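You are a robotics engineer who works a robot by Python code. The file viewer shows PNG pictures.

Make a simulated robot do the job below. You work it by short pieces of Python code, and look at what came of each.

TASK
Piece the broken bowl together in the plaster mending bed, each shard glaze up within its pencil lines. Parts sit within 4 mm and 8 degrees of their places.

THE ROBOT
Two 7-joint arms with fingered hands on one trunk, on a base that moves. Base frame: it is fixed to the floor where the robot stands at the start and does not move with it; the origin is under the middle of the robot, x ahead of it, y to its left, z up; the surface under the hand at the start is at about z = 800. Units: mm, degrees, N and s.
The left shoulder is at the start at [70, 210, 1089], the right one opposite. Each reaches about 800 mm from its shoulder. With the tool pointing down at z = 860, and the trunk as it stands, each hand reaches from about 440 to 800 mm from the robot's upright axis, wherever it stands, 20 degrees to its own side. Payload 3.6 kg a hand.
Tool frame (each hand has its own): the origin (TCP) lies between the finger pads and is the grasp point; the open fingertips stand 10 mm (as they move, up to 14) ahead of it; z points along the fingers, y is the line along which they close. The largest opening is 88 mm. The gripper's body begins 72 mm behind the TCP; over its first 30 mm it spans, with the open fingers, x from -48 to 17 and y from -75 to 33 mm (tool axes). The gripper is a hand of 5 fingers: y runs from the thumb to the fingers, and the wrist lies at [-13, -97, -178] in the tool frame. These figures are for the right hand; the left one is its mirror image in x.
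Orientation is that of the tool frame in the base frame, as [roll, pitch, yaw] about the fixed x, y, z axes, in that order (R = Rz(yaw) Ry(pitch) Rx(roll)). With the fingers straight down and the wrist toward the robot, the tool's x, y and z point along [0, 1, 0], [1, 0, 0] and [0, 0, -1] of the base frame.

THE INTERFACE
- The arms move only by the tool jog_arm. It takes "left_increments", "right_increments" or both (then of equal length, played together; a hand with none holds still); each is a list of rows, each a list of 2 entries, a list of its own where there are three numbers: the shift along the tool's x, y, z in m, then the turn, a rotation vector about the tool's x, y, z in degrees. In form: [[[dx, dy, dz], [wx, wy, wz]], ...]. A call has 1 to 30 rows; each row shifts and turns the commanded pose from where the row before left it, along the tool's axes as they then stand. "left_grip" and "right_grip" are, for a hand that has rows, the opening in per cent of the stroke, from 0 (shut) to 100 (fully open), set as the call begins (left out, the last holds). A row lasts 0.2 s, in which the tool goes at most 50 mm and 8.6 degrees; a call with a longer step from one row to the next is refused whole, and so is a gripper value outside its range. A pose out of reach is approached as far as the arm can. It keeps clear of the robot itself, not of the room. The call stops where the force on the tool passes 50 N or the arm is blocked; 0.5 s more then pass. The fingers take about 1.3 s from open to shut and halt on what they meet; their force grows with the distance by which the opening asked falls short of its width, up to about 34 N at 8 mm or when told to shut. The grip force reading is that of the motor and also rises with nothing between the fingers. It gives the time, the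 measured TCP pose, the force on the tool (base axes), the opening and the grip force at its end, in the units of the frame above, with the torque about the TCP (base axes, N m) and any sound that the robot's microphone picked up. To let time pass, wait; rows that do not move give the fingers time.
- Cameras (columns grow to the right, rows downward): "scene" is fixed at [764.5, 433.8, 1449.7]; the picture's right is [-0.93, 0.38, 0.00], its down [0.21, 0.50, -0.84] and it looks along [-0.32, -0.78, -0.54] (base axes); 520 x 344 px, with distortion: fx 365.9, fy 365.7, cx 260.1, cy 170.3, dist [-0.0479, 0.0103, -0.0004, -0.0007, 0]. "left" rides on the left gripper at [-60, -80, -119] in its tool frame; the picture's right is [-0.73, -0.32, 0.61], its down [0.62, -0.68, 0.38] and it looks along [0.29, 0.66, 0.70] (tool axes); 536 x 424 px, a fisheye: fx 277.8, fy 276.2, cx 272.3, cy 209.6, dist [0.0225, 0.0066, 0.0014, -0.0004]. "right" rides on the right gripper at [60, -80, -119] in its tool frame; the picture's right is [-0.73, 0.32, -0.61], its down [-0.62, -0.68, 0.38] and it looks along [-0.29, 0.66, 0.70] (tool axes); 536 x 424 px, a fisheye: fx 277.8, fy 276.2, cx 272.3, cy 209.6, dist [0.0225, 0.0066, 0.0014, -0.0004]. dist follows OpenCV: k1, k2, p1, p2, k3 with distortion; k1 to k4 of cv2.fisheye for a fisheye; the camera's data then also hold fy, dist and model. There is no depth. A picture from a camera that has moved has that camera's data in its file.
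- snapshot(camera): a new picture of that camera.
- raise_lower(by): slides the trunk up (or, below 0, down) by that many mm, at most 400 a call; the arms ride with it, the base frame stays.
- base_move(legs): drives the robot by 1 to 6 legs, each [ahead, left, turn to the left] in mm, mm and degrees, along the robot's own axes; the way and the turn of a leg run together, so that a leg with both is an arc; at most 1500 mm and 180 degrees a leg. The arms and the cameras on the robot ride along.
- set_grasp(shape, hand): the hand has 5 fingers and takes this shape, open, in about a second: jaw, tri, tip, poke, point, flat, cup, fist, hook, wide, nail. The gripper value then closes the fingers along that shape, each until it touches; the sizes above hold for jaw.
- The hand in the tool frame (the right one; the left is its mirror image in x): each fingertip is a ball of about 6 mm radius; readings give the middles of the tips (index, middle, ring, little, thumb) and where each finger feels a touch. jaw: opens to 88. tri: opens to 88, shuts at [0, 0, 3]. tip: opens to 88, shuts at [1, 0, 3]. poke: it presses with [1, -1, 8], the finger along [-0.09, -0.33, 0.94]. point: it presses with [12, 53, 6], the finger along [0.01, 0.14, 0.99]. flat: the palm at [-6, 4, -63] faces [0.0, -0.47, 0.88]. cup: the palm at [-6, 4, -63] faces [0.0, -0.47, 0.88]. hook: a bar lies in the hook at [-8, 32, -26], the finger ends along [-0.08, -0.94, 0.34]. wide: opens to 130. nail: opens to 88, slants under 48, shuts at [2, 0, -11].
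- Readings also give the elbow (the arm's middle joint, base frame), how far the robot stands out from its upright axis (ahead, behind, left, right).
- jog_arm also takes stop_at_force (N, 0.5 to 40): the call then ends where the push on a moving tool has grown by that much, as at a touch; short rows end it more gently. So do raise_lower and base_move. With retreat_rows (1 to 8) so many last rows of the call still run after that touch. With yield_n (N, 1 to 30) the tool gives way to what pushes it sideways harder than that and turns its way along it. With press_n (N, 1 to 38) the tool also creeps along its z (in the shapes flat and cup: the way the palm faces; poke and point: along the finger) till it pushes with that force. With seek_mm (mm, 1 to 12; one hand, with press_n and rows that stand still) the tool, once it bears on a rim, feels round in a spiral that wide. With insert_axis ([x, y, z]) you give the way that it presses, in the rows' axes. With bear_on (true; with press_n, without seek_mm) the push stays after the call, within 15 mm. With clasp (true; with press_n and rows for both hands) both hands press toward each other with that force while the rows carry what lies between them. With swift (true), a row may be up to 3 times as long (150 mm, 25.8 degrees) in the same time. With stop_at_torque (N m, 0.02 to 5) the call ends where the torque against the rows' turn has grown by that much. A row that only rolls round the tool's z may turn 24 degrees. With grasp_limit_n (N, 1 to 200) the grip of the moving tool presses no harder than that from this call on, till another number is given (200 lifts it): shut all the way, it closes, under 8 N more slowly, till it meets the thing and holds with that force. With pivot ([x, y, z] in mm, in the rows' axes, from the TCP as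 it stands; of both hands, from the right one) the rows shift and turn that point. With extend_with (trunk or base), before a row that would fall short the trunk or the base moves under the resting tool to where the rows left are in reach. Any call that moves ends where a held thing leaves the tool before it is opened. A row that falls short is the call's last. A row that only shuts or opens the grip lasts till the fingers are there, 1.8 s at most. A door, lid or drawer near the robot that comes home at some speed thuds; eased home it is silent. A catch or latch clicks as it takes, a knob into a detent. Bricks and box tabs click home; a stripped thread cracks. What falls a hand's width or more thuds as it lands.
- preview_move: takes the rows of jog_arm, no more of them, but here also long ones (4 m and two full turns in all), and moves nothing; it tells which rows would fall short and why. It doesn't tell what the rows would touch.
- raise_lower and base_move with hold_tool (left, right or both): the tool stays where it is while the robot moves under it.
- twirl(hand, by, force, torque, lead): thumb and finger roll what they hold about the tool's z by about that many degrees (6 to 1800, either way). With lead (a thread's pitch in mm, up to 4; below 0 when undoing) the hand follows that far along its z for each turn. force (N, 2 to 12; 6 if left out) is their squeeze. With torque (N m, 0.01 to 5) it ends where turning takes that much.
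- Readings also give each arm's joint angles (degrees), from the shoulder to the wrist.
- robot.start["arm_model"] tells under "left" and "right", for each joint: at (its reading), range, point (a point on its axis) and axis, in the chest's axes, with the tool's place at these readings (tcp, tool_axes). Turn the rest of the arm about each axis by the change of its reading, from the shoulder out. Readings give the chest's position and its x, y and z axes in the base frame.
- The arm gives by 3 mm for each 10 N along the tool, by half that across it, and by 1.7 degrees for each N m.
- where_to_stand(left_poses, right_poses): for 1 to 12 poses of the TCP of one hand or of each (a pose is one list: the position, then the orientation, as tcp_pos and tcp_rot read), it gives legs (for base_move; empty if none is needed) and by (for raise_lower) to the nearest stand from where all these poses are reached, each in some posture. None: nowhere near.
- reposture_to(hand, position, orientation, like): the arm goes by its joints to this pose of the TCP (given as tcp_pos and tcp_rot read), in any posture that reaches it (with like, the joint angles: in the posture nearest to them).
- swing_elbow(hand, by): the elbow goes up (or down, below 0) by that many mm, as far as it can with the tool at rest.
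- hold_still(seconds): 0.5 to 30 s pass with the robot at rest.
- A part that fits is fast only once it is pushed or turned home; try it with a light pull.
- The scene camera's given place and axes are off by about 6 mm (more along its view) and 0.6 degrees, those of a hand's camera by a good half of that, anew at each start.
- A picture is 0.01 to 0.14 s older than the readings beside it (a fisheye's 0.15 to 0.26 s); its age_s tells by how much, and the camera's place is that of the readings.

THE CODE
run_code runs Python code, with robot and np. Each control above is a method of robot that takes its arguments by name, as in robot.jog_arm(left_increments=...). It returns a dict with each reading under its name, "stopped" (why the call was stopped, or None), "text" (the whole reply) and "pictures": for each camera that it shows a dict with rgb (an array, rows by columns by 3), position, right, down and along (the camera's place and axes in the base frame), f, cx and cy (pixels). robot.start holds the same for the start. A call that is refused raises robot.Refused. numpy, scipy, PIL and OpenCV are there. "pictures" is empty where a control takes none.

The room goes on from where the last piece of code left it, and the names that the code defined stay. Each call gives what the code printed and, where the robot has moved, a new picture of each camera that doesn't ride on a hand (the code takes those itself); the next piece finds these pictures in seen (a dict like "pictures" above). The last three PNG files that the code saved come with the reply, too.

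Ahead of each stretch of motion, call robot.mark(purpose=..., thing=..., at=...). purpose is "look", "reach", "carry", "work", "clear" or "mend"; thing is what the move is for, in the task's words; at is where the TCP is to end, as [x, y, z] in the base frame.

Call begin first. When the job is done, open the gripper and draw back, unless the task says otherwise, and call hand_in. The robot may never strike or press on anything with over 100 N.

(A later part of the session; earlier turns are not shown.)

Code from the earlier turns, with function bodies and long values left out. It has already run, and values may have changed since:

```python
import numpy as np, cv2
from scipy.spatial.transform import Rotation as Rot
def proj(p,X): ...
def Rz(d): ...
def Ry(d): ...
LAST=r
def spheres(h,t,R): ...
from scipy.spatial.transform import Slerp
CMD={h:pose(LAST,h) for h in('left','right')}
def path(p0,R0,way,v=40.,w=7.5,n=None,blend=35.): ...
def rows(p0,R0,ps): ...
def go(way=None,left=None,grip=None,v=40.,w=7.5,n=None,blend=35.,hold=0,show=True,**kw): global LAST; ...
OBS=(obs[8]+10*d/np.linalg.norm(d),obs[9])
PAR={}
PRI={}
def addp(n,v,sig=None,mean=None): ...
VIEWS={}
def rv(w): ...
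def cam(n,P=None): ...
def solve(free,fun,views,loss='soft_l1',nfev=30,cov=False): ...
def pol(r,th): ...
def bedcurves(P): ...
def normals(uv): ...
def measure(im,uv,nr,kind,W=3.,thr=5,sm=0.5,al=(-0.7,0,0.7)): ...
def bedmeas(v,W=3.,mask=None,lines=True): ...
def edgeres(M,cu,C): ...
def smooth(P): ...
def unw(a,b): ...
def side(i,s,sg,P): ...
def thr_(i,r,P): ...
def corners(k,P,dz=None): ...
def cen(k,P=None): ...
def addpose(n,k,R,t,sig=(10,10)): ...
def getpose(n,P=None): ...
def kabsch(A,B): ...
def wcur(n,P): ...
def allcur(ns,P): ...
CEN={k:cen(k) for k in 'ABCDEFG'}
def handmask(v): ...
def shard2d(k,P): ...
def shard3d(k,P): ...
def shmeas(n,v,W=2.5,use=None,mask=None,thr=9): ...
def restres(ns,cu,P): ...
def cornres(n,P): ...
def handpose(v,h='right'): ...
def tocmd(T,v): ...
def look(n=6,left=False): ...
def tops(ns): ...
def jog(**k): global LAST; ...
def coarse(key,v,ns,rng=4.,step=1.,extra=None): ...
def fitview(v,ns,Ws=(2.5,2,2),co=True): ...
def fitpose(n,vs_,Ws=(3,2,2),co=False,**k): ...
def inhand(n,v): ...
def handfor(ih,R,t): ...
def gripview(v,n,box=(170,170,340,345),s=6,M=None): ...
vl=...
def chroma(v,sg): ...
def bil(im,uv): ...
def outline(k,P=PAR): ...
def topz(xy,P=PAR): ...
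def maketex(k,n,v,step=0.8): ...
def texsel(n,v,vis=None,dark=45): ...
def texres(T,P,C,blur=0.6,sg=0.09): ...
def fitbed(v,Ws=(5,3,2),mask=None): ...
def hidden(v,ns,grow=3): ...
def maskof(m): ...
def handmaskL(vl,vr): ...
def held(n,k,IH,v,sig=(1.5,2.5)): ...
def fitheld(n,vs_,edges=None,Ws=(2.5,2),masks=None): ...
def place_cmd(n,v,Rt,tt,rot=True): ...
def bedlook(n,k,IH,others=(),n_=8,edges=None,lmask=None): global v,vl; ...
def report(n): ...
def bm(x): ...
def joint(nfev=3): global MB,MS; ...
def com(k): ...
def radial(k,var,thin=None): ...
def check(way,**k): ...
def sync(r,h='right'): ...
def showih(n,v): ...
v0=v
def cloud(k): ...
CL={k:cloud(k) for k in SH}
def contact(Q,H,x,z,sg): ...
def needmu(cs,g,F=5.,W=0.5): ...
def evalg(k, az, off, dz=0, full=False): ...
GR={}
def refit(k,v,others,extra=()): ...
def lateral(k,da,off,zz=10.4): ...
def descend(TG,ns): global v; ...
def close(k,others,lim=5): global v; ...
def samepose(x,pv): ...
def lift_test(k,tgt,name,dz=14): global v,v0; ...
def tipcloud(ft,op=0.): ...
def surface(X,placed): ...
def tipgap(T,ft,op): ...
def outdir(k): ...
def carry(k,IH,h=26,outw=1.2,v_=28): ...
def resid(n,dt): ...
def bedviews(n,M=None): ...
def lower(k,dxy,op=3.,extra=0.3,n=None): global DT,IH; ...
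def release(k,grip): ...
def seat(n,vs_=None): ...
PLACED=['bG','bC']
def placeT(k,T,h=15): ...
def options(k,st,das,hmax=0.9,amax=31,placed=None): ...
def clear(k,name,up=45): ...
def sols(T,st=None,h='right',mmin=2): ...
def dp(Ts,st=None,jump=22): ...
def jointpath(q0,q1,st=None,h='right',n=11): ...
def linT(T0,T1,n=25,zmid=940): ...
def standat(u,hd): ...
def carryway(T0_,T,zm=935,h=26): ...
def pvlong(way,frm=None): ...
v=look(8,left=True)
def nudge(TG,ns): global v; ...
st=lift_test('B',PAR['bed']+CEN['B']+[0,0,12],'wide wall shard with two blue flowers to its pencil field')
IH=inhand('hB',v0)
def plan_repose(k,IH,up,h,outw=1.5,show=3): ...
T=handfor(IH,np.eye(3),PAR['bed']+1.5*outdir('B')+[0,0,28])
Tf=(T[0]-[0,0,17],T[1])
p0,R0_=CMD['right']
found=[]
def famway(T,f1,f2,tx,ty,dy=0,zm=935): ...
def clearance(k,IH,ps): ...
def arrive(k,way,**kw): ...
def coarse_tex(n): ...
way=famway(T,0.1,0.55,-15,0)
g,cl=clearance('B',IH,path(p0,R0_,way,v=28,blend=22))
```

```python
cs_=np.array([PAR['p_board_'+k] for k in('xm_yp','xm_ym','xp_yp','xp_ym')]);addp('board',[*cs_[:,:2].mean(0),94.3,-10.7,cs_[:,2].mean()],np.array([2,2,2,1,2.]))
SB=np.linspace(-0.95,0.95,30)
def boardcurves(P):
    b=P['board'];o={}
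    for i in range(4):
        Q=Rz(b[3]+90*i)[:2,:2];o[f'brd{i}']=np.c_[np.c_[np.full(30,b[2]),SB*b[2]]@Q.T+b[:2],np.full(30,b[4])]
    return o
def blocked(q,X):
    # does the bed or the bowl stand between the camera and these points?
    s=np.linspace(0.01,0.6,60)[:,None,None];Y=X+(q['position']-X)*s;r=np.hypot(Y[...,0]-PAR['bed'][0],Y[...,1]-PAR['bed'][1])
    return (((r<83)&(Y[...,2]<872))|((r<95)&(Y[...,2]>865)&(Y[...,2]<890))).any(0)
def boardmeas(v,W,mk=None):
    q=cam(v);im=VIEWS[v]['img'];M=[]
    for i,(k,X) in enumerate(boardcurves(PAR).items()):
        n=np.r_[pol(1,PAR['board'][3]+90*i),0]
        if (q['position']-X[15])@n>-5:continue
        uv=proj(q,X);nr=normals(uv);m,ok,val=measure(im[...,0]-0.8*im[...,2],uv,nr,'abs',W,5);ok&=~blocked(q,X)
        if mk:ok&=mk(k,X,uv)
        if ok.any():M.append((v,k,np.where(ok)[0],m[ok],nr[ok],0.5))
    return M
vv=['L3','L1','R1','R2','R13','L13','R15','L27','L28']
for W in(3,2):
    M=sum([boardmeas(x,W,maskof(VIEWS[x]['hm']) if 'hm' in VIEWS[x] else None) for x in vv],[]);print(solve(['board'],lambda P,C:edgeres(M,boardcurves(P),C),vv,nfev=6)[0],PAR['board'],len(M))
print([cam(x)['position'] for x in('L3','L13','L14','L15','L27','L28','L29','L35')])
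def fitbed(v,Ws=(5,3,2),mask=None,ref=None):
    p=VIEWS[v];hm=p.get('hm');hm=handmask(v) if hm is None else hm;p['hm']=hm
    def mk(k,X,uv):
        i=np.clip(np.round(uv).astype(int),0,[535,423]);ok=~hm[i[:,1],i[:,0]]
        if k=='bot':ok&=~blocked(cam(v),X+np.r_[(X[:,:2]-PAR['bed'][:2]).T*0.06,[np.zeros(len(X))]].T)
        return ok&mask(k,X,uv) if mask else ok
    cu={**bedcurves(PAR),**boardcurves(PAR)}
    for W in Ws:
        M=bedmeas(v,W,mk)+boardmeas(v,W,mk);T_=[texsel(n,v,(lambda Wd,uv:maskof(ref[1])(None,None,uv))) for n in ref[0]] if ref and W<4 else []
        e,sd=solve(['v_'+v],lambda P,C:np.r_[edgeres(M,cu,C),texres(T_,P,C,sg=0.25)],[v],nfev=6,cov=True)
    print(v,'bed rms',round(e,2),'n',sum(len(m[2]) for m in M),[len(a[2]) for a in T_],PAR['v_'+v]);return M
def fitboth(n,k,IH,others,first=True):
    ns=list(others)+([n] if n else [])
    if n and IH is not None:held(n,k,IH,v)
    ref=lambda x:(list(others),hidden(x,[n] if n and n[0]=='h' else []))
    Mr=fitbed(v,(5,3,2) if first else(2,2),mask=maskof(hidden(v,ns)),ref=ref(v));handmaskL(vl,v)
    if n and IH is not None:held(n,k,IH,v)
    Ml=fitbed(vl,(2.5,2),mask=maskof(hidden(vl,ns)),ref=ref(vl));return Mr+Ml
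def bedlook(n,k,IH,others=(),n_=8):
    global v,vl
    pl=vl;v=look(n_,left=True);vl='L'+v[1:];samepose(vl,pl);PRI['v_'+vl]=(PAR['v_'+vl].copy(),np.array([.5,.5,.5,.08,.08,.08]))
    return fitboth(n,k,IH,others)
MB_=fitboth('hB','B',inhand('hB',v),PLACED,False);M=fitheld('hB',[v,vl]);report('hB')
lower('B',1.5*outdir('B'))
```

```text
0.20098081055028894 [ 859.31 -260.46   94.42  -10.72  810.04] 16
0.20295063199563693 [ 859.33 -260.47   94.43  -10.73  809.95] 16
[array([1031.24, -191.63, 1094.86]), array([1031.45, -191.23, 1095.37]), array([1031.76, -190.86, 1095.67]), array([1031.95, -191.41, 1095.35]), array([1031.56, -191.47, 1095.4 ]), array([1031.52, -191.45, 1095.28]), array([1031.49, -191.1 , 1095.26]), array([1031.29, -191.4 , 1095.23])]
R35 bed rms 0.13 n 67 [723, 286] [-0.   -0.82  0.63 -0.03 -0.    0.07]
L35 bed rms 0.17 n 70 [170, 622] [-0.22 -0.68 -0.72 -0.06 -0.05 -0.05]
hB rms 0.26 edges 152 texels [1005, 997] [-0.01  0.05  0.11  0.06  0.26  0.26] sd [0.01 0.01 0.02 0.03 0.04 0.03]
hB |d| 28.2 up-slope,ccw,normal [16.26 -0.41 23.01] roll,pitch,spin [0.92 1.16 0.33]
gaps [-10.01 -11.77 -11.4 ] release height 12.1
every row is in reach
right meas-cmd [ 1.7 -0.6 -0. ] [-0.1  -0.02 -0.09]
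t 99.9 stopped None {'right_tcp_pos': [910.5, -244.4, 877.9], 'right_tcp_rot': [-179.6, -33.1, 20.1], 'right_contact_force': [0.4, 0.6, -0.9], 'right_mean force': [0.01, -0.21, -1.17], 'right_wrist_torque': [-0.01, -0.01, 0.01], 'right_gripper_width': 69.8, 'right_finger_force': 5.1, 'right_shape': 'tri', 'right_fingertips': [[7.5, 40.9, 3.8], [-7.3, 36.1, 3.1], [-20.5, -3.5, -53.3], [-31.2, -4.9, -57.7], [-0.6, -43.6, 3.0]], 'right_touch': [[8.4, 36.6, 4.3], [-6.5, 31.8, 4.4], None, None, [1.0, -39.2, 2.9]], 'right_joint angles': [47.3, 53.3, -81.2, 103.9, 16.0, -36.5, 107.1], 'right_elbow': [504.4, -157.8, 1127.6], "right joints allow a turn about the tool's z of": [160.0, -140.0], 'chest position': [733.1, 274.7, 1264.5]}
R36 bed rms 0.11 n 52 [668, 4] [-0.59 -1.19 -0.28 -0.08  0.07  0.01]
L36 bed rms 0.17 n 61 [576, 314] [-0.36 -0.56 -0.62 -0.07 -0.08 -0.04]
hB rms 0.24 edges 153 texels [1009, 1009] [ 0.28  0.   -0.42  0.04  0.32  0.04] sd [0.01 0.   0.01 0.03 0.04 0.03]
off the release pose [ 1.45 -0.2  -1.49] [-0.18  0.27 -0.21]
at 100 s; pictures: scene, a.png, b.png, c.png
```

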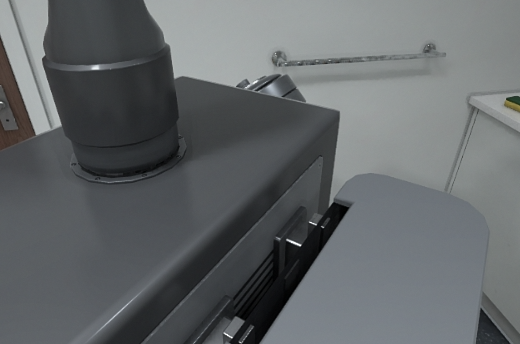

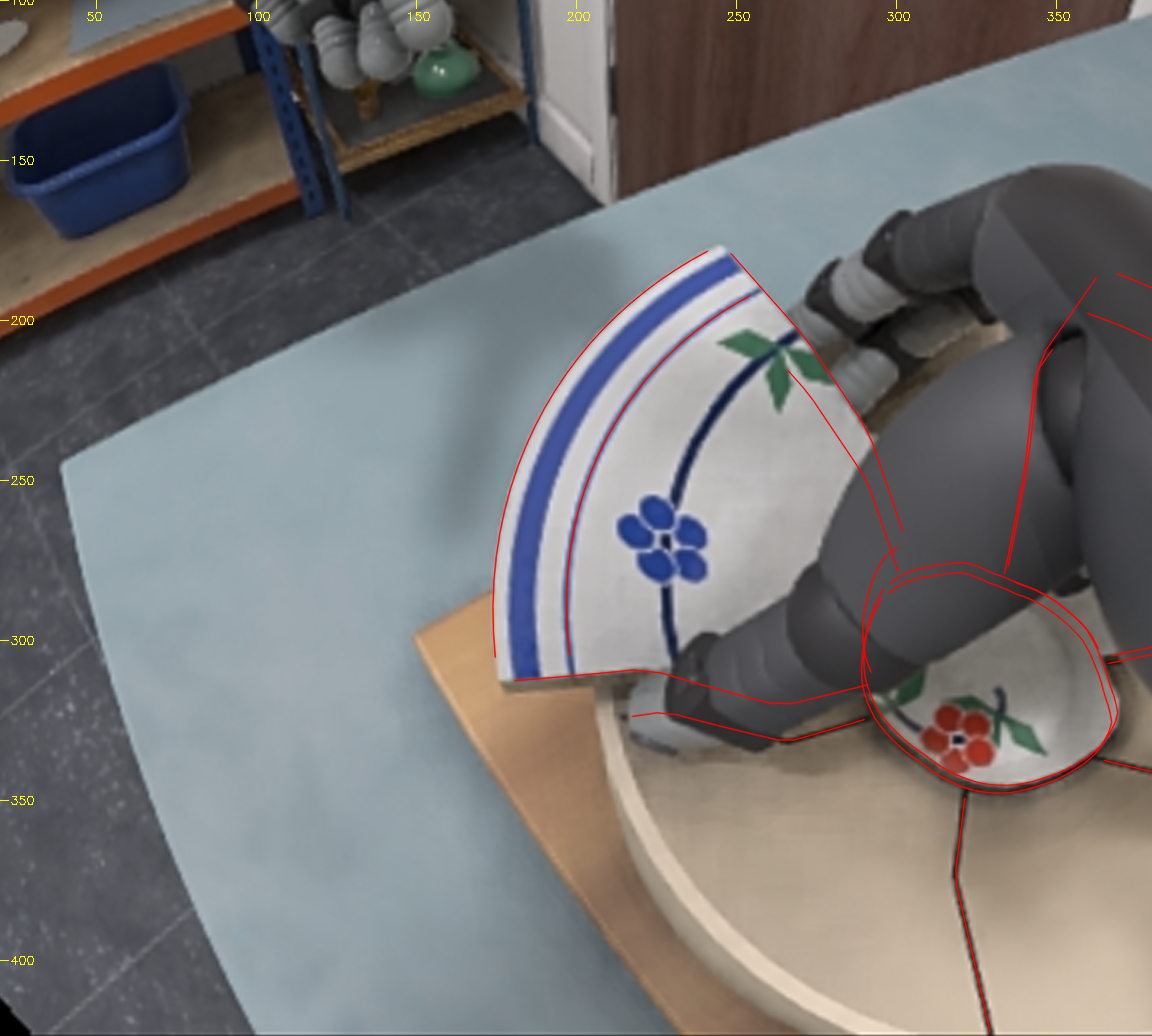

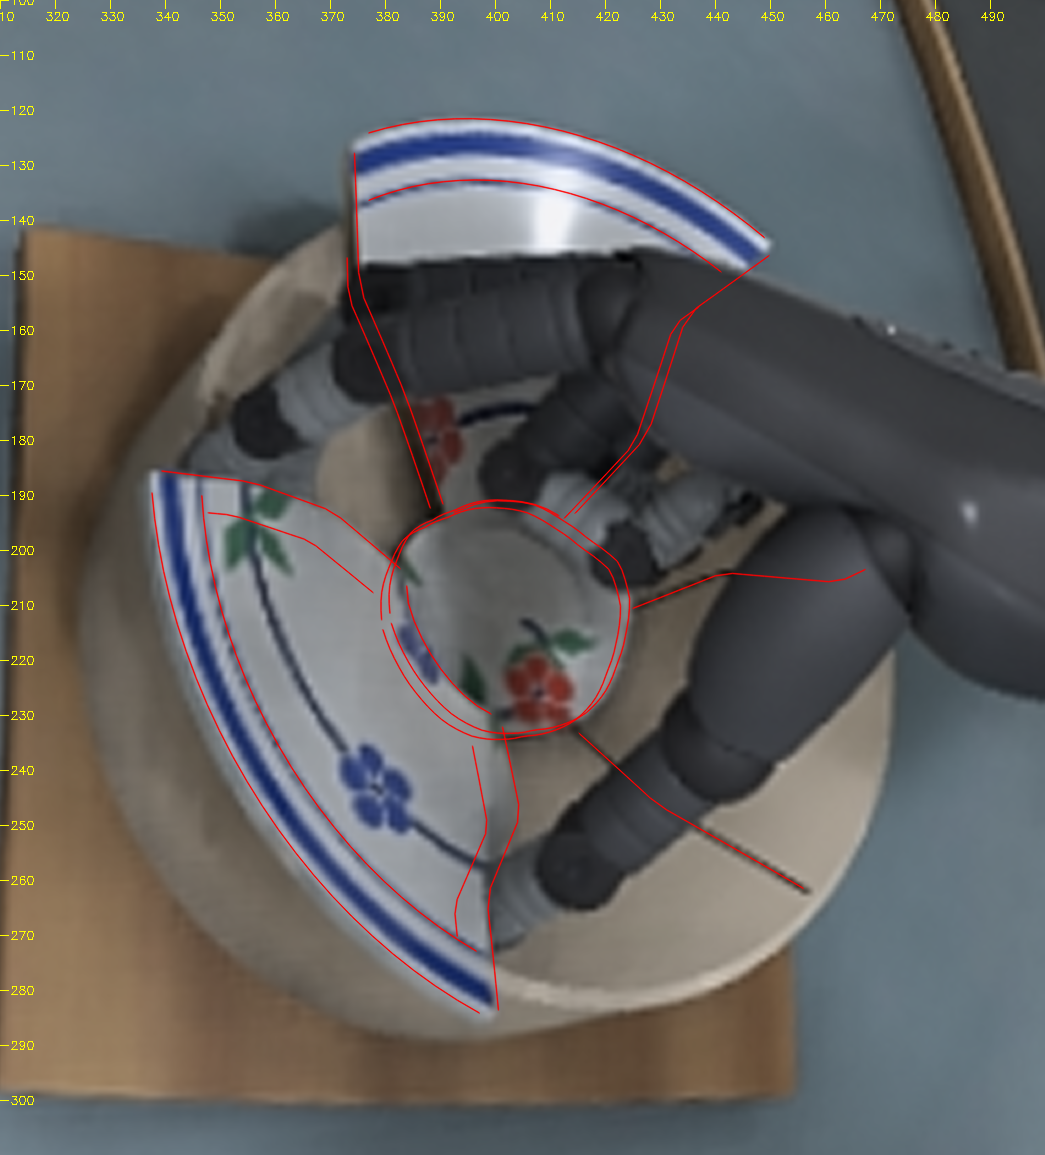

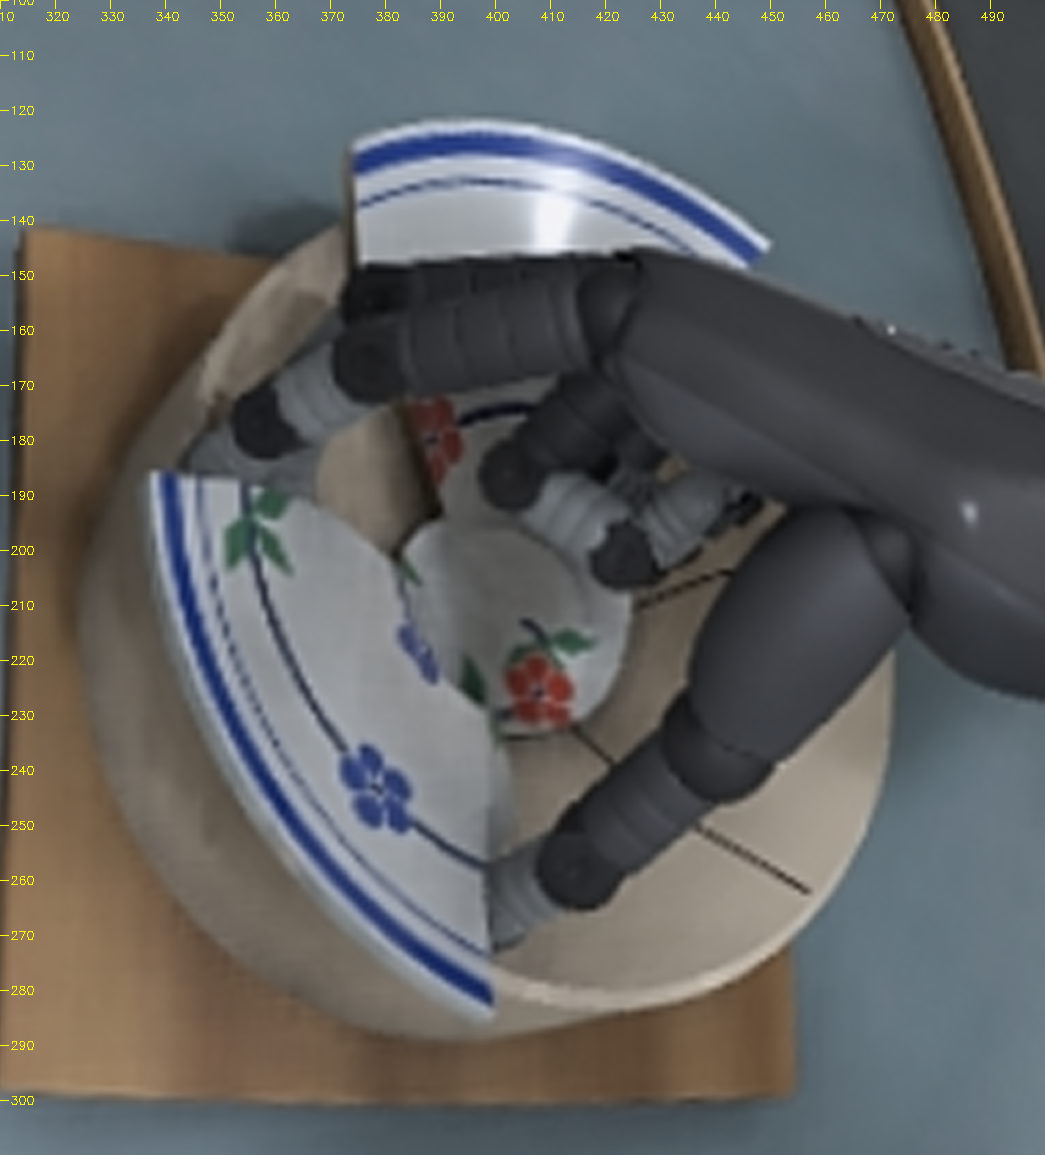

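```python
def trim(k,dt=None):
    global IH,DT
    if dt is not None:DT=dt
    nm='h'+k;IH=inhand(nm,v);c=tocmd(handfor(IH,np.eye(3),PAR['bed']+DT),v);go([c],n=1,hold=2,show=False)
    MB_=bedlook(nm,k,IH,PLACED);M=fitheld(nm,[v,vl]);d,w=resid(nm,DT);o=outdir(k);e=np.array([d@o,d@[-o[1],o[0],0],d[2]]);print('off the release pose: out,ccw,up',e,w,LAST['right_mean force'],LAST['right_touch']);return e,w
e,w=trim('B',DT+0.5*outdir('B')+[0,0,-0.2])
if abs(e[1])<0.6 and e[0]>-0.9:release('B',92)
```

```text
R37 bed rms 0.11 n 47 [649, 6] [-0.03  0.09 -0.9  -0.07  0.11  0.02]
L37 bed rms 0.17 n 64 [515, 336] [-0.37 -0.54 -0.6  -0.07 -0.08 -0.04]
hB rms 0.23 edges 154 texels [1015, 1010] [ 0.21  0.15 -0.25 -0.05 -0.02 -0.08] sd [0.01 0.02 0.02 0.04 0.04 0.02]
off the release pose: out,ccw,up [-0.73 -0.2   0.37] [ 0.31  0.14 -0.41] [0.02, 0.07, -0.81] [[8.4, 37.4, 4.6], [-5.6, 32.3, 3.8], None, None, [1.2, -38.9, 2.9]]
t 102.5 stopped None {'right_tcp_pos': [908.6, -243.4, 879.7], 'right_tcp_rot': [-179.2, -33.6, 19.9], 'right_contact_force': [-0.7, 0.7, 1.2], 'right_mean force': [-0.41, 0.38, 0.39], 'right_wrist_torque': [-0.02, 0.0, -0.03], 'right_gripper_width': 79.5, 'right_finger_force': 0.1, 'right_shape': 'tri', 'right_fingertips': [[7.0, 46.1, 3.2], [-7.4, 46.1, 2.9], [-21.1, -6.0, -47.8], [-30.5, -6.6, -53.0], [-1.0, -46.1, 1.6]], 'right_touch': [None, [-10.6, 48.2, 9.8], None, None, None], 'right_joint angles': [47.5, 53.8, -81.2, 104.2, 16.9, -36.2, 106.9], 'right_elbow': [502.0, -157.5, 1131.5], "right joints allow a turn about the tool's z of": [160.0, -140.0], 'chest position': [732.1, 274.0, 1265.1]}
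R38 bed rms 0.1 n 44 [648, 7] [-0.92 -0.4  -0.11  0.02  0.03  0.07]
L38 bed rms 0.17 n 60 [1011, 356] [-0.22 -0.79 -0.77 -0.04 -0.09 -0.05]
bB rms 0.23 edges 184 texels [1076, 1117] [-1.45 -0.07 -1.08  0.34 -0.43  0.22] sd [0.02 0.01 0.02 0.02 0.04 0.03]
bB |d| 0.5 up-slope,ccw,normal [ 0.02  0.49 -0.22] roll,pitch,spin [ 0.25 -0.53  0.11]
at 103 s; pictures: scene, a.png, b.png, c.png
```

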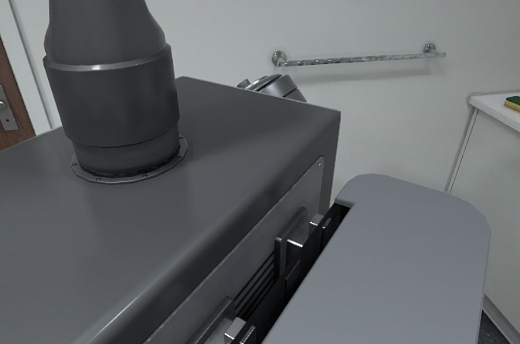

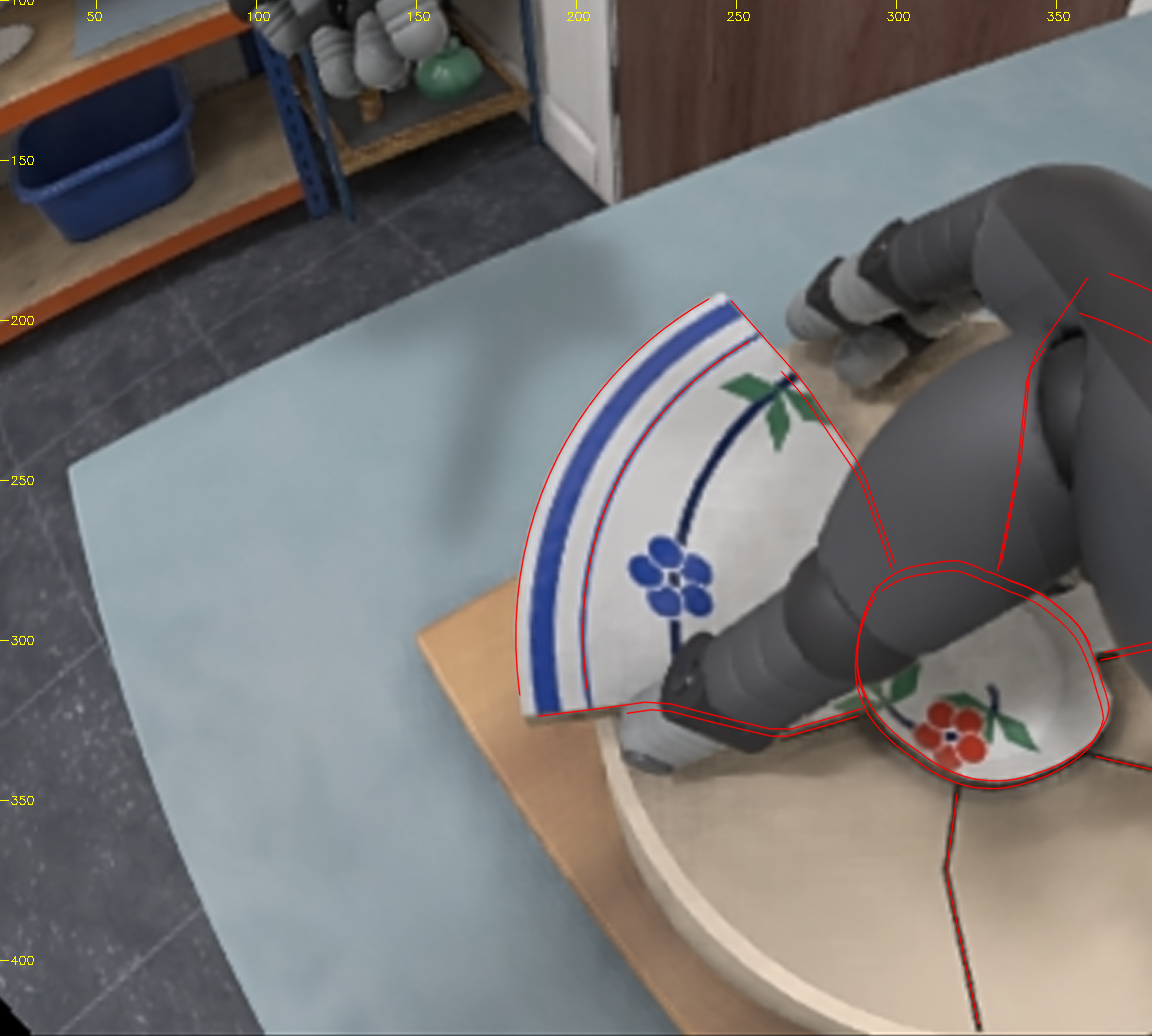

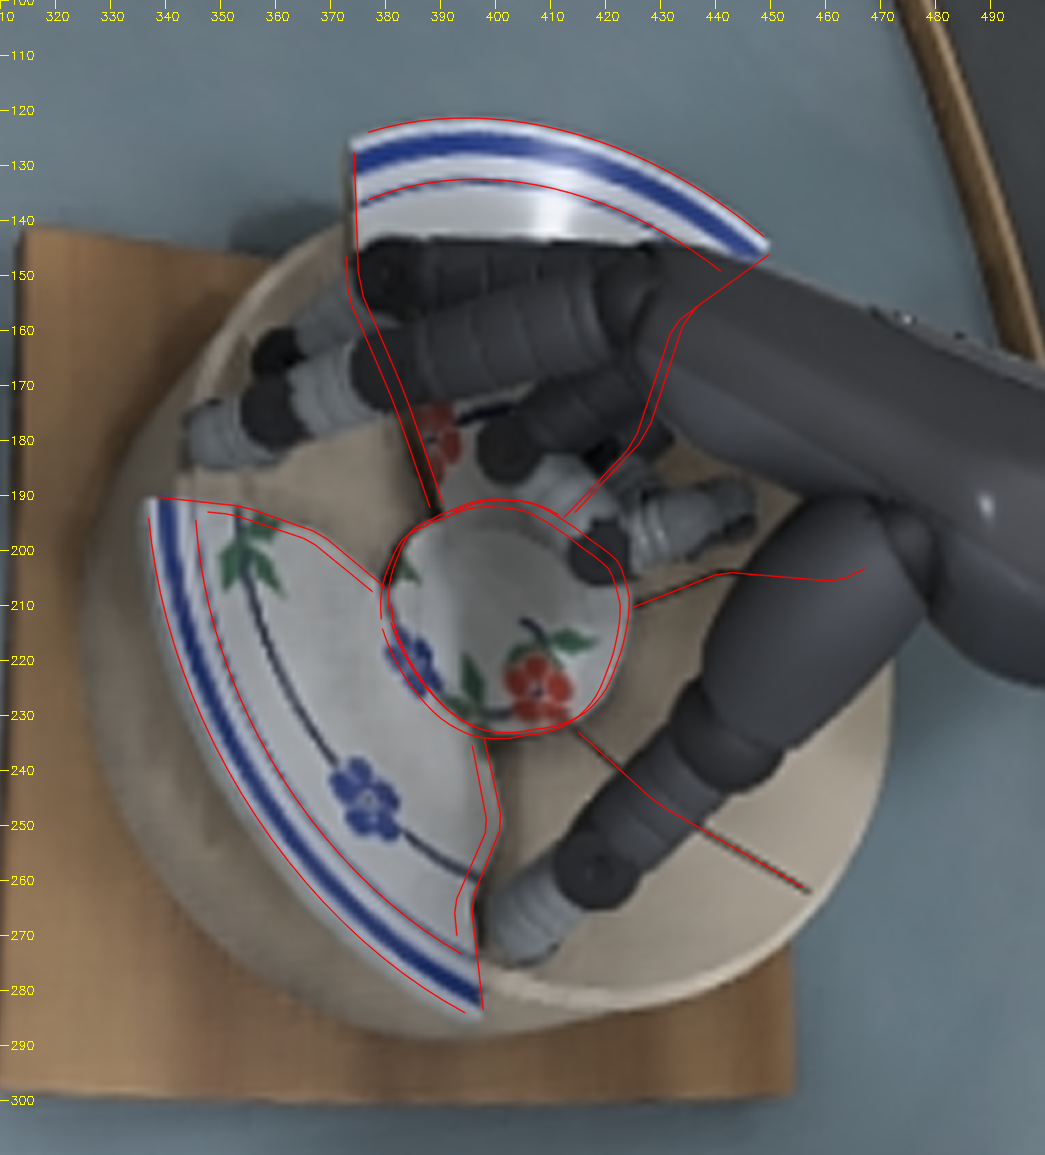

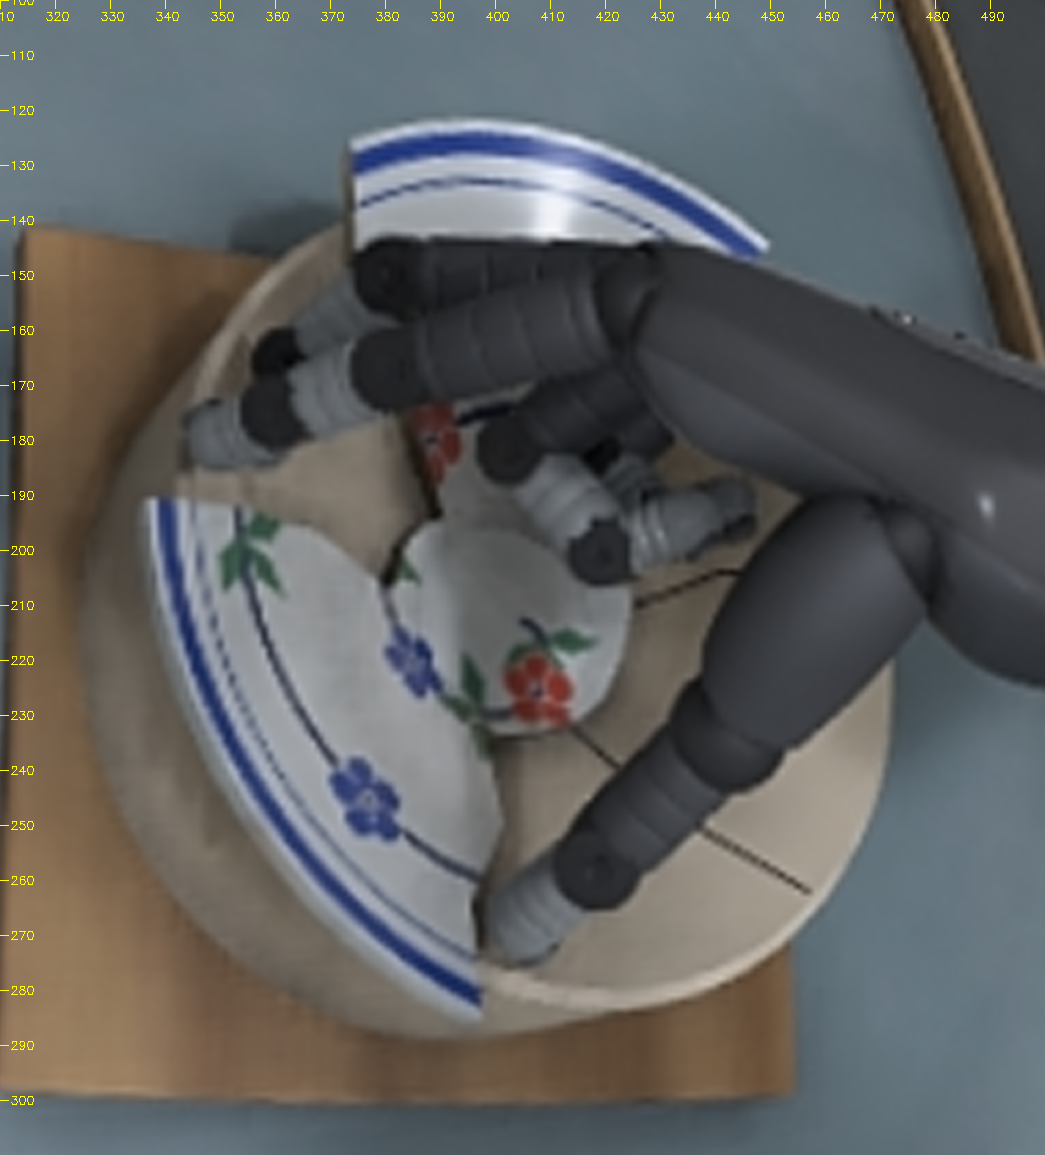

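```python
PLACED=['bG','bC','bB'];ST=(732.5,275.5,-54.7,1265)
K='F';TG,info=lateral('F',245,0.,10.0)
wayc=clear('B','');pre=(TG[0]+[0,0,26],TG[1]);Tp=placeT('F',TG,30);Tf=placeT('F',TG,14)
def viaway(p0,R0_,pre,f2,tx,ty,zm=935,fx=0.45):
    mid=Slerp([0,1],Rot.from_matrix([R0_,pre[1]]))
    return [(np.r_[(1-fx)*p0[:2]+fx*pre[0][:2],zm],rv(np.array([tx,ty,0.]))@mid(f2).as_matrix()),(pre[0]+[0,0,35],pre[1]),pre]
for f2 in(0.0,0.2,0.45):
    for tx,ty in((0,0),(20,0),(-20,0),(0,20),(0,-20),(20,20),(20,-20),(-20,20),(-20,-20)):
        w_=wayc+viaway(*wayc[-1],pre,f2,tx,ty)+[TG]+carryway(TG,Tp,925)+[Tf]
        t=robot.preview_move(right_increments=rows(*CMD['right'],w_))['text'].split('\n')[0];print(f2,tx,ty,t[:150])
```

```text
0.0 0 0 right hand would fall short: row 9, 10, 11, 12 (row 9: joint 6, 7 at its end (1 is at the shoulder); short by 117.0 mm and 9.0 degrees; another postur
0.0 20 0 right hand would fall short: row 9, 10, 11, 12 (row 9: joint 6, 7 at its end (1 is at the shoulder); short by 117.0 mm and 9.0 degrees; another postur
0.0 -20 0 right hand would fall short: row 9, 10, 11, 12 (row 9: joint 6, 7 at its end (1 is at the shoulder); short by 120.0 mm and 9.0 degrees; another postur
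0.0 0 20 right hand would fall short: row 9, 10, 11, 12 (row 9: joint 6, 7 at its end (1 is at the shoulder); short by 117.0 mm and 9.0 degrees; another postur
0.0 0 -20 right hand would fall short: row 9, 10, 11, 12 (row 9: joint 6, 7 at its end (1 is at the shoulder); short by 120.0 mm and 9.0 degrees; another postur
0.0 20 20 right hand would fall short: row 9, 10, 11, 12 (row 9: joint 6, 7 at its end (1 is at the shoulder); short by 121.0 mm and 9.0 degrees; another postur
0.0 20 -20 right hand would fall short: row 9, 10, 11, 12 (row 9: joint 6, 7 at its end (1 is at the shoulder); short by 120.0 mm and 9.0 degrees; another postur
0.0 -20 20 right hand would fall short: row 9, 10, 11, 12 (row 9: joint 6, 7 at its end (1 is at the shoulder); short by 117.0 mm and 9.0 degrees; another postur
0.0 -20 -20 right hand would fall short: row 9, 10, 11, 12 (row 9: joint 6, 7 at its end (1 is at the shoulder); short by 110.0 mm and 8.0 degrees; another postur
0.2 0 0 right hand would fall short: row 9, 10, 11, 12 (row 9: joint 6, 7 at its end (1 is at the shoulder); short by 120.0 mm and 9.0 degrees; another postur
0.2 20 0 right hand would fall short: row 9, 10, 11, 12 (row 9: joint 6, 7 at its end (1 is at the shoulder); short by 119.0 mm and 9.0 degrees; another postur
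0.2 -20 0 right hand would fall short: row 9, 10, 11, 12 (row 9: joint 6, 7 at its end (1 is at the shoulder); short by 120.0 mm and 9.0 degrees; another postur
0.2 0 20 right hand would fall short: row 9, 10, 11, 12 (row 9: joint 6, 7 at its end (1 is at the shoulder); short by 119.0 mm and 9.0 degrees; another postur
0.2 0 -20 right hand would fall short: row 9, 10, 11, 12 (row 9: joint 6, 7 at its end (1 is at the shoulder); short by 121.0 mm and 9.0 degrees; another postur
0.2 20 20 right hand would fall short: row 9, 10, 11, 12 (row 9: joint 6, 7 at its end (1 is at the shoulder); short by 119.0 mm and 9.0 degrees; another postur
0.2 20 -20 right hand would fall short: row 9, 10, 11, 12 (row 9: joint 6, 7 at its end (1 is at the shoulder); short by 120.0 mm and 9.0 degrees; another postur
0.2 -20 20 right hand would fall short: row 9, 10, 11, 12 (row 9: joint 6, 7 at its end (1 is at the shoulder); short by 120.0 mm and 9.0 degrees; another postur
0.2 -20 -20 right hand would fall short: row 9, 10, 11, 12 (row 9: joint 6, 7 at its end (1 is at the shoulder); short by 121.0 mm and 9.0 degrees; another postur
0.45 0 0 right hand would fall short: row 9, 10, 11, 12 (row 9: joint 6, 7 at its end (1 is at the shoulder); short by 120.0 mm and 9.0 degrees; another postur
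0.45 20 0 right hand would fall short: row 9, 10, 11, 12 (row 9: joint 6, 7 at its end (1 is at the shoulder); short by 119.0 mm and 9.0 degrees; another postur
0.45 -20 0 right hand would fall short: row 9, 10, 11, 12 (row 9: joint 6, 7 at its end (1 is at the shoulder); short by 119.0 mm and 9.0 degrees; another postur
0.45 0 20 right hand would fall short: row 9, 10, 11, 12 (row 9: joint 6, 7 at its end (1 is at the shoulder); short by 119.0 mm and 9.0 degrees; another postur
0.45 0 -20 right hand would fall short: row 9, 10, 11, 12 (row 9: joint 6, 7 at its end (1 is at the shoulder); short by 119.0 mm and 9.0 degrees; another postur
0.45 20 20 right hand would fall short: row 9, 10, 11, 12 (row 9: joint 6, 7 at its end (1 is at the shoulder); short by 122.0 mm and 9.0 degrees; another postur
0.45 20 -20 right hand would fall short: row 9, 10, 11, 12 (row 9: joint 6, 7 at its end (1 is at the shoulder); short by 122.0 mm and 9.0 degrees; another postur
0.45 -20 20 right hand would fall short: row 8, 9, 10, 11, 12 (row 8: the arm would meet the robot's body; short by 45.0 mm and 3.0 degrees; another posture of th
0.45 -20 -20 right hand would fall short: row 9, 10, 11, 12 (row 9: joint 6, 7 at its end (1 is at the shoulder); short by 122.0 mm and 9.0 degrees; another postur
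at 103 s; pictures: scene
```

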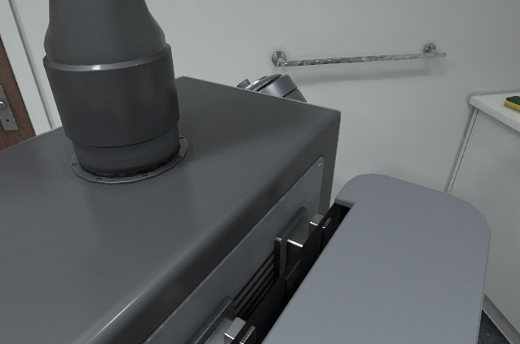

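```python
import inspect, time
names=['go','check','pvlong','look','lateral','options','descend','nudge','close','lift_test','placeT','carryway','famway','viaway','arrive','lower','trim','release','clear','best','sols','dp','linT','jointpath','plan_repose','clearance','standat','leg']
options('F',ST,range(0,360,5),hmax=0.95,amax=27)
print(CMD['right'][0],LAST['right_joint angles'],TG[0],pre[0],wayc[-1][0])
print(robot.start['arm_model']['right'])
```

```text
F 115 -1.0 need 25.0 [15. 24. 24.] h [0.35 0.78 0.57] r [89.7 49.9 62.7] wd 71.9 gaps [ -9. -10.  -6.] margins -99 33 clear 70
F 235 8.0 need 26.1 [20. 26. 25.] h [0.61 0.74 0.78] r [89.7 51.2 38.4] wd 77.2 gaps [-13.  -9.  -5.] margins 30 12 clear 35
F 240 4.0 need 22.8 [18. 22. 23.] h [0.57 0.7  0.74] r [89.7 57.1 44.6] wd 74.9 gaps [-13. -10.  -6.] margins 32 11 clear 38
F 245 0.0 need 19.6 [13. 17. 18.] h [0.48 0.7  0.74] r [89.7 62.9 50.2] wd 73.0 gaps [-12. -10.  -7.] margins 34 10 clear 40
F 250 -3.0 need 26.7 [16. 26. 26.] h [0.35 0.3  0.7 ] r [89.6 70.5 55.1] wd 71.5 gaps [-12. -11.  -7.] margins 37 9 clear 45
[ 907.85 -243.5   879.13] [47.5, 53.8, -81.2, 104.2, 16.9, -36.2, 106.9] [ 348.89 -379.8   816.52] [ 348.89 -379.8   842.52] [ 902.68 -245.66  924.01]
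{'at': [34.61, 115.88, -6.12, 110.8, 111.95, -73.5, 16.72], 'range': [[-66.0, 170.0], [-23.0, 147.0], [-147.0, 147.0], [2.0, 144.0], [-164.0, 164.0], [-81.0, 81.0], [-172.0, 172.0]], 'point': [[67.9, -140.6, 0.5], [67.9, -208.6, 0.6], [45.0, -291.3, 33.8], [17.0, -485.7, 125.3], [103.4, -484.9, 170.7], [282.3, -430.1, 235.6], [315.5, -430.2, 191.8]], 'axis': [[0.0, -1.0, 0.0016], [-0.8219, -0.0009, -0.5696], [-0.2486, -0.8991, 0.3602], [-0.422, 0.4353, 0.7953], [0.9033, 0.2766, 0.328], [0.2293, -0.9574, 0.1757], [0.6042, -0.0015, -0.7969]], 'slides': [False, False, False, False, False, False, False], 'tcp': [379.7, -417.9, 58.1], 'tool_axes': [[-0.0001, 1.0, -0.002], [1.0, 0.0001, 0.0029], [0.0029, -0.002, -1.0]]}
at 103 s; pictures: none, as the robot has not moved
```

```python
print([tuple(np.round(o,1)) for o in GR['F'] if o[0]<27][:60])
for da,off in((245,0),(300,0),(300,4),(305,0),(300,11),(295,8)):
    try:print(da,off,lateral('F',da,off,10.0)[1])
    except Exception as e:print(da,off,e)
```

```text
[(np.float64(19.6), np.float64(245.0), np.float64(0.0), np.float64(18.3), np.float64(73.0), np.float64(0.7), np.float64(2.4)), (np.float64(21.5), np.float64(60.0), np.float64(2.0), np.float64(21.3), np.float64(71.3), np.float64(1.0), np.float64(7.1)), (np.float64(22.6), np.float64(300.0), np.float64(11.0), np.float64(21.5), np.float64(72.0), np.float64(1.0), np.float64(29.9)), (np.float64(22.8), np.float64(240.0), np.float64(4.0), np.float64(22.8), np.float64(74.9), np.float64(0.7), np.float64(3.5)), (np.float64(23.3), np.float64(300.0), np.float64(12.0), np.float64(22.6), np.float64(72.5), np.float64(1.0), np.float64(31.1)), (np.float64(24.4), np.float64(305.0), np.float64(14.0), np.float64(24.4), np.float64(74.1), np.float64(1.0), np.float64(31.7)), (np.float64(24.7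), np.float64(240.0), np.float64(5.0), np.float64(22.0), np.float64(75.0), np.float64(0.7), np.float64(3.5)), (np.float64(24.8), np.float64(245.0), np.float64(1.0), np.float64(19.6), np.float64(73.0), np.float64(0.7), np.float64(2.4)), (np.float64(24.9), np.float64(305.0), np.float64(13.0), np.float64(24.0), np.float64(73.3), np.float64(1.0), np.float64(30.1)), (np.float64(25.0), np.float64(115.0), np.float64(-2.0), np.float64(25.0), np.float64(71.8), np.float64(1.0), np.float64(1.1)), (np.float64(25.0), np.float64(115.0), np.float64(-1.0), np.float64(24.2), np.float64(71.9), np.float64(0.8), np.float64(1.2)), (np.float64(25.0), np.float64(305.0), np.float64(15.0), np.float64(23.0), np.float64(74.9), np.float64(1.0), np.float64(33.3)), (np.float64(25.2), np.float64(55.0), np.float64(-4.0), np.float64(24.2), np.float64(72.8), np.float64(1.0), np.float64(4.0)), (np.float64(25.2), np.float64(55.0), np.float64(-3.0), np.float64(25.2), np.float64(72.9), np.float64(1.0), np.float64(5.1)), (np.float64(25.2), np.float64(55.0), np.float64(-2.0), np.float64(23.6), np.float64(72.9), np.float64(1.0), np.float64(6.0)), (np.float64(25.6), np.float64(60.0), np.float64(1.0), np.float64(21.4), np.float64(71.3), np.float64(1.0), np.float64(6.0)), (np.float64(26.1), np.float64(235.0), np.float64(8.0), np.float64(26.1), np.float64(77.2), np.float64(0.8), np.float64(4.4)), (np.float64(26.4), np.float64(295.0), np.float64(9.0), np.float64(20.7), np.float64(70.5), np.float64(1.0), np.float64(29.1)), (np.float64(26.7), np.float64(205.0), np.float64(12.0), np.float64(25.8), np.float64(78.8), np.float64(1.0), np.float64(6.5)), (np.float64(26.7), np.float64(250.0), np.float64(-3.0), np.float64(26.2), np.float64(71.5), np.float64(0.7), np.float64(0.1)), (np.float64(26.8), np.float64(210.0), np.float64(15.0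), np.float64(24.3), np.float64(79.6), np.float64(1.0), np.float64(6.3)), (np.float64(26.8), np.float64(300.0), np.float64(13.0), np.float64(23.3), np.float64(72.9), np.float64(1.0), np.float64(32.2)), (np.float64(26.9), np.float64(235.0), np.float64(9.0), np.float64(26.0), np.float64(77.4), np.float64(0.8), np.float64(4.3))]
245 0 {'ang': array([13., 17., 18.]), 'wd': np.float64(73.0), 'h': array([0.48, 0.7 , 0.74]), 'r': array([89.7, 62.9, 50.2]), 'y': array([-42.5,  40.1,  42.5])}
300 0 {'ang': array([22., 30., 12.]), 'wd': np.float64(70.5), 'h': array([0.83, 1.  , 0.13]), 'r': array([54.6, 89.7, 89.7]), 'y': array([-41.2,  35.2,  41.2])}
300 4 {'ang': array([22., 37., 38.]), 'wd': np.float64(66.9), 'h': array([0.87, 0.83, 0.  ]), 'r': array([51.3, 89.7, 88. ]), 'y': array([-39.4,  39.4,  37.7])}
305 0 {'ang': array([22., 34., 36.]), 'wd': np.float64(69.7), 'h': array([0.87, 1.  , 0.48]), 'r': array([52.5, 89.7, 89.7]), 'y': array([-40.8,  33.6,  40.8])}
300 11 {'ang': array([21., 21., 14.]), 'wd': np.float64(72.0), 'h': array([1.  , 0.43, 0.65]), 'r': array([43.8, 89.7, 64.1]), 'y': array([-42. ,  42. ,  12.1])}
295 8 {'ang': array([23., 15., 22.]), 'wd': np.float64(70.4), 'h': array([0.91, 0.3 , 0.65]), 'r': array([49.9, 89.7, 65.1]), 'y': array([-41.2,  41.2,  13. ])}
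at 103 s; pictures: none, as the robot has not moved
```

```python
Tp=placeT('F',TG,12);Tp=(Tp[0]+3*outdir('F'),Tp[1])
Ts=[TG,(TG[0]+[0,0,30],TG[1])]+linT((TG[0]+[0,0,50],TG[1]),(Tp[0]+[0,0,35],Tp[1]),zmid=925)+[(Tp[0]+[0,0,15],Tp[1]),Tp]
o=dp(Ts)
for a in o[:12]:print(a)
sl=spheres('left',*OBS)
def repose_report(S,T,qs,q0=None):
    if q0 is None:
        Q0,_,_=sols(S,mmin=-3);q0=Q0[np.abs(Q0-LAST['right_joint angles']).sum(1).argmin()]
    Q,m,E=sols(T)
    for ql in qs:
        q=Q[np.abs(Q-ql).sum(1).argmin()];g=[];tl=[];cl=[];ps=[]
        for p,R,P in jointpath(q0,q,n=21):
            s=spheres('right',p,R);W=s[:,:3]-s[:,3:]*[0,0,1];near=np.hypot(*(W[:,:2]-PAR['bed'][:2]).T)<110
            g.append((W[:,2]-np.where(near,885,832)).min());tl.append(np.degrees(np.arccos(-R[2,2])));cl.append((np.linalg.norm(s[:,None,:3]-sl[None,:,:3],axis=2)-s[:,None,3]-sl[None,:,3]).min());ps.append(p)
        print('q0',q0.round(),'q',q.round(),'clearance',np.round(g[::2]),'min',round(min(g)),'tilt',round(max(tl)),'left',round(min(cl)));print(np.round(ps[::4]).tolist())
for up0 in(0,25):
  for h in(60,100):
    print(up0,h);repose_report((wayc[-1][0]+[0,0,up0],wayc[-1][1]),(TG[0]+[0,0,h],TG[1]),[(42,72,-84,55,-120,63,-58),(64,70,-120,55,-107,56,-54)])
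```

```text
(np.float64(4.4), array([  76.,   67., -140.,   56.,  -99.,   51.,  -52.]), array([  92.,   18., -136.,   86., -117.,   68.,   12.]), array([ 449., -163., 1212.]), array([ 713., -187., 1256.]))
(np.float64(4.4), array([  74.,   68., -136.,   56., -101.,   52.,  -52.]), array([  92.,   18., -136.,   86., -117.,   68.,   12.]), array([ 445., -160., 1209.]), array([ 713., -187., 1256.]))
(np.float64(4.4), array([  72.,   69., -132.,   56., -102.,   53.,  -53.]), array([  92.,   18., -136.,   86., -117.,   68.,   12.]), array([ 442., -158., 1207.]), array([ 713., -187., 1256.]))
(np.float64(4.4), array([  70.,   70., -128.,   56., -104.,   54.,  -53.]), array([  92.,   18., -136.,   86., -117.,   68.,   12.]), array([ 439., -155., 1205.]), array([ 713., -187., 1256.]))
(np.float64(4.4), array([  67.,   70., -124.,   56., -106.,   55.,  -53.]), array([  92.,   18., -136.,   86., -117.,   68.,   12.]), array([ 437., -153., 1202.]), array([ 713., -187., 1256.]))
(np.float64(4.4), array([  65.,   71., -120.,   56., -107.,   56.,  -54.]), array([  92.,   18., -136.,   86., -117.,   68.,   12.]), array([ 434., -151., 1200.]), array([ 713., -187., 1256.]))
(np.float64(4.4), array([  63.,   71., -116.,   56., -109.,   57.,  -54.]), array([  92.,   18., -136.,   86., -117.,   68.,   12.]), array([ 432., -148., 1198.]), array([ 713., -187., 1256.]))
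(np.float64(4.4), array([  60.,   71., -112.,   56., -110.,   58.,  -54.]), array([  92.,   18., -136.,   86., -117.,   68.,   12.]), array([ 430., -146., 1195.]), array([ 713., -187., 1256.]))
(np.float64(4.4), array([  58.,   72., -108.,   56., -112.,   59.,  -55.]), array([  92.,   18., -136.,   86., -117.,   68.,   12.]), array([ 428., -144., 1193.]), array([ 713., -187., 1256.]))
(np.float64(4.4), array([  55.,   72., -104.,   56., -113.,   60.,  -55.]), array([  92.,   18., -136.,   86., -117.,   68.,   12.]), array([ 426., -142., 1191.]), array([ 713., -187., 1256.]))
(np.float64(4.4), array([  52.,   72., -100.,   56., -114.,   60.,  -56.]), array([  92.,   18., -136.,   86., -117.,   68.,   12.]), array([ 424., -140., 1188.]), array([ 713., -187., 1256.]))
(np.float64(4.4), array([  50.,   72.,  -96.,   56., -116.,   61.,  -56.]), array([  92.,   18., -136.,   86., -117.,   68.,   12.]), array([ 423., -138., 1186.]), array([ 713., -187., 1256.]))
0 60
q0 [ 51.  58. -80. 110.  24. -39. 103.] q [  48.   81.  -84.   68. -120.   70.  -58.] clearance [ 10.  18.  13.  16.  21. -17.  -2. -32. -44. -24.  28.] min -44 tilt 64 left 91
[[903.0, -246.0, 924.0], [870.0, -320.0, 931.0], [812.0, -362.0, 917.0], [716.0, -382.0, 878.0], [557.0, -389.0, 842.0], [349.0, -380.0, 877.0]]
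q0 [ 51.  58. -80. 110.  24. -39. 103.] q [  77.   80. -120.   68. -114.   66.  -55.] clearance [ 10.  16.  10.  12.  12. -23.  -4. -31. -39. -20.  28.] min -39 tilt 62 left 91
[[903.0, -246.0, 924.0], [869.0, -318.0, 925.0], [810.0, -361.0, 911.0], [712.0, -384.0, 876.0], [554.0, -392.0, 845.0], [349.0, -380.0, 877.0]]
0 100
q0 [ 51.  58. -80. 110.  24. -39. 103.] q [  53.   86.  -84.   74. -120.   75.  -59.] clearance [10. 24. 25. 33. 43.  9. 27. -1. -9. 13. 68.] min -9 tilt 65 left 91
[[903.0, -246.0, 924.0], [872.0, -320.0, 943.0], [815.0, -360.0, 939.0], [719.0, -380.0, 907.0], [558.0, -390.0, 877.0], [349.0, -380.0, 917.0]]
q0 [ 51.  58. -80. 110.  24. -39. 103.] q [  85.   85. -120.   74. -117.   73.  -58.] clearance [10. 24. 27. 37. 44. 12. 34.  9.  2. 22. 68.] min 2 tilt 64 left 91
[[903.0, -246.0, 924.0], [873.0, -320.0, 944.0], [816.0, -363.0, 943.0], [717.0, -388.0, 915.0], [554.0, -398.0, 887.0], [349.0, -380.0, 917.0]]
25 60
q0 [ 54.  59. -80. 113.  28. -41. 101.] q [  48.   81.  -84.   68. -120.   70.  -58.] clearance [ 35.  42.  37.  38.  44.   3.  13. -22. -39. -23.  28.] min -39 tilt 66 left 94
[[903.0, -246.0, 949.0], [873.0, -325.0, 955.0], [817.0, -368.0, 939.0], [724.0, -386.0, 893.0], [563.0, -392.0, 848.0], [349.0, -380.0, 877.0]]
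q0 [ 54.  59. -80. 113.  28. -41. 101.] q [  77.   80. -120.   68. -114.   66.  -55.] clearance [ 35.  40.  32.  33.  34.  -4.  10. -22. -36. -19.  28.] min -36 tilt 64 left 94
[[903.0, -246.0, 949.0], [872.0, -322.0, 949.0], [816.0, -366.0, 931.0], [719.0, -387.0, 889.0], [559.0, -394.0, 850.0], [349.0, -380.0, 877.0]]
25 100
q0 [ 54.  59. -80. 113.  28. -41. 101.] q [  53.   86.  -84.   74. -120.   75.  -59.] clearance [35. 48. 48. 55. 67. 29. 42.  9. -5. 15. 68.] min -5 tilt 68 left 94
[[903.0, -246.0, 949.0], [874.0, -324.0, 968.0], [820.0, -365.0, 961.0], [726.0, -383.0, 922.0], [564.0, -392.0, 882.0], [349.0, -380.0, 917.0]]
q0 [ 54.  59. -80. 113.  28. -41. 101.] q [  85.   85. -120.   74. -117.   73.  -58.] clearance [35. 48. 49. 58. 66. 31. 48. 17.  6. 22. 68.] min 6 tilt 66 left 94
[[903.0, -246.0, 949.0], [875.0, -324.0, 968.0], [821.0, -367.0, 964.0], [724.0, -390.0, 928.0], [560.0, -399.0, 892.0], [349.0, -380.0, 917.0]]
at 103 s; pictures: none, as the robot has not moved
```

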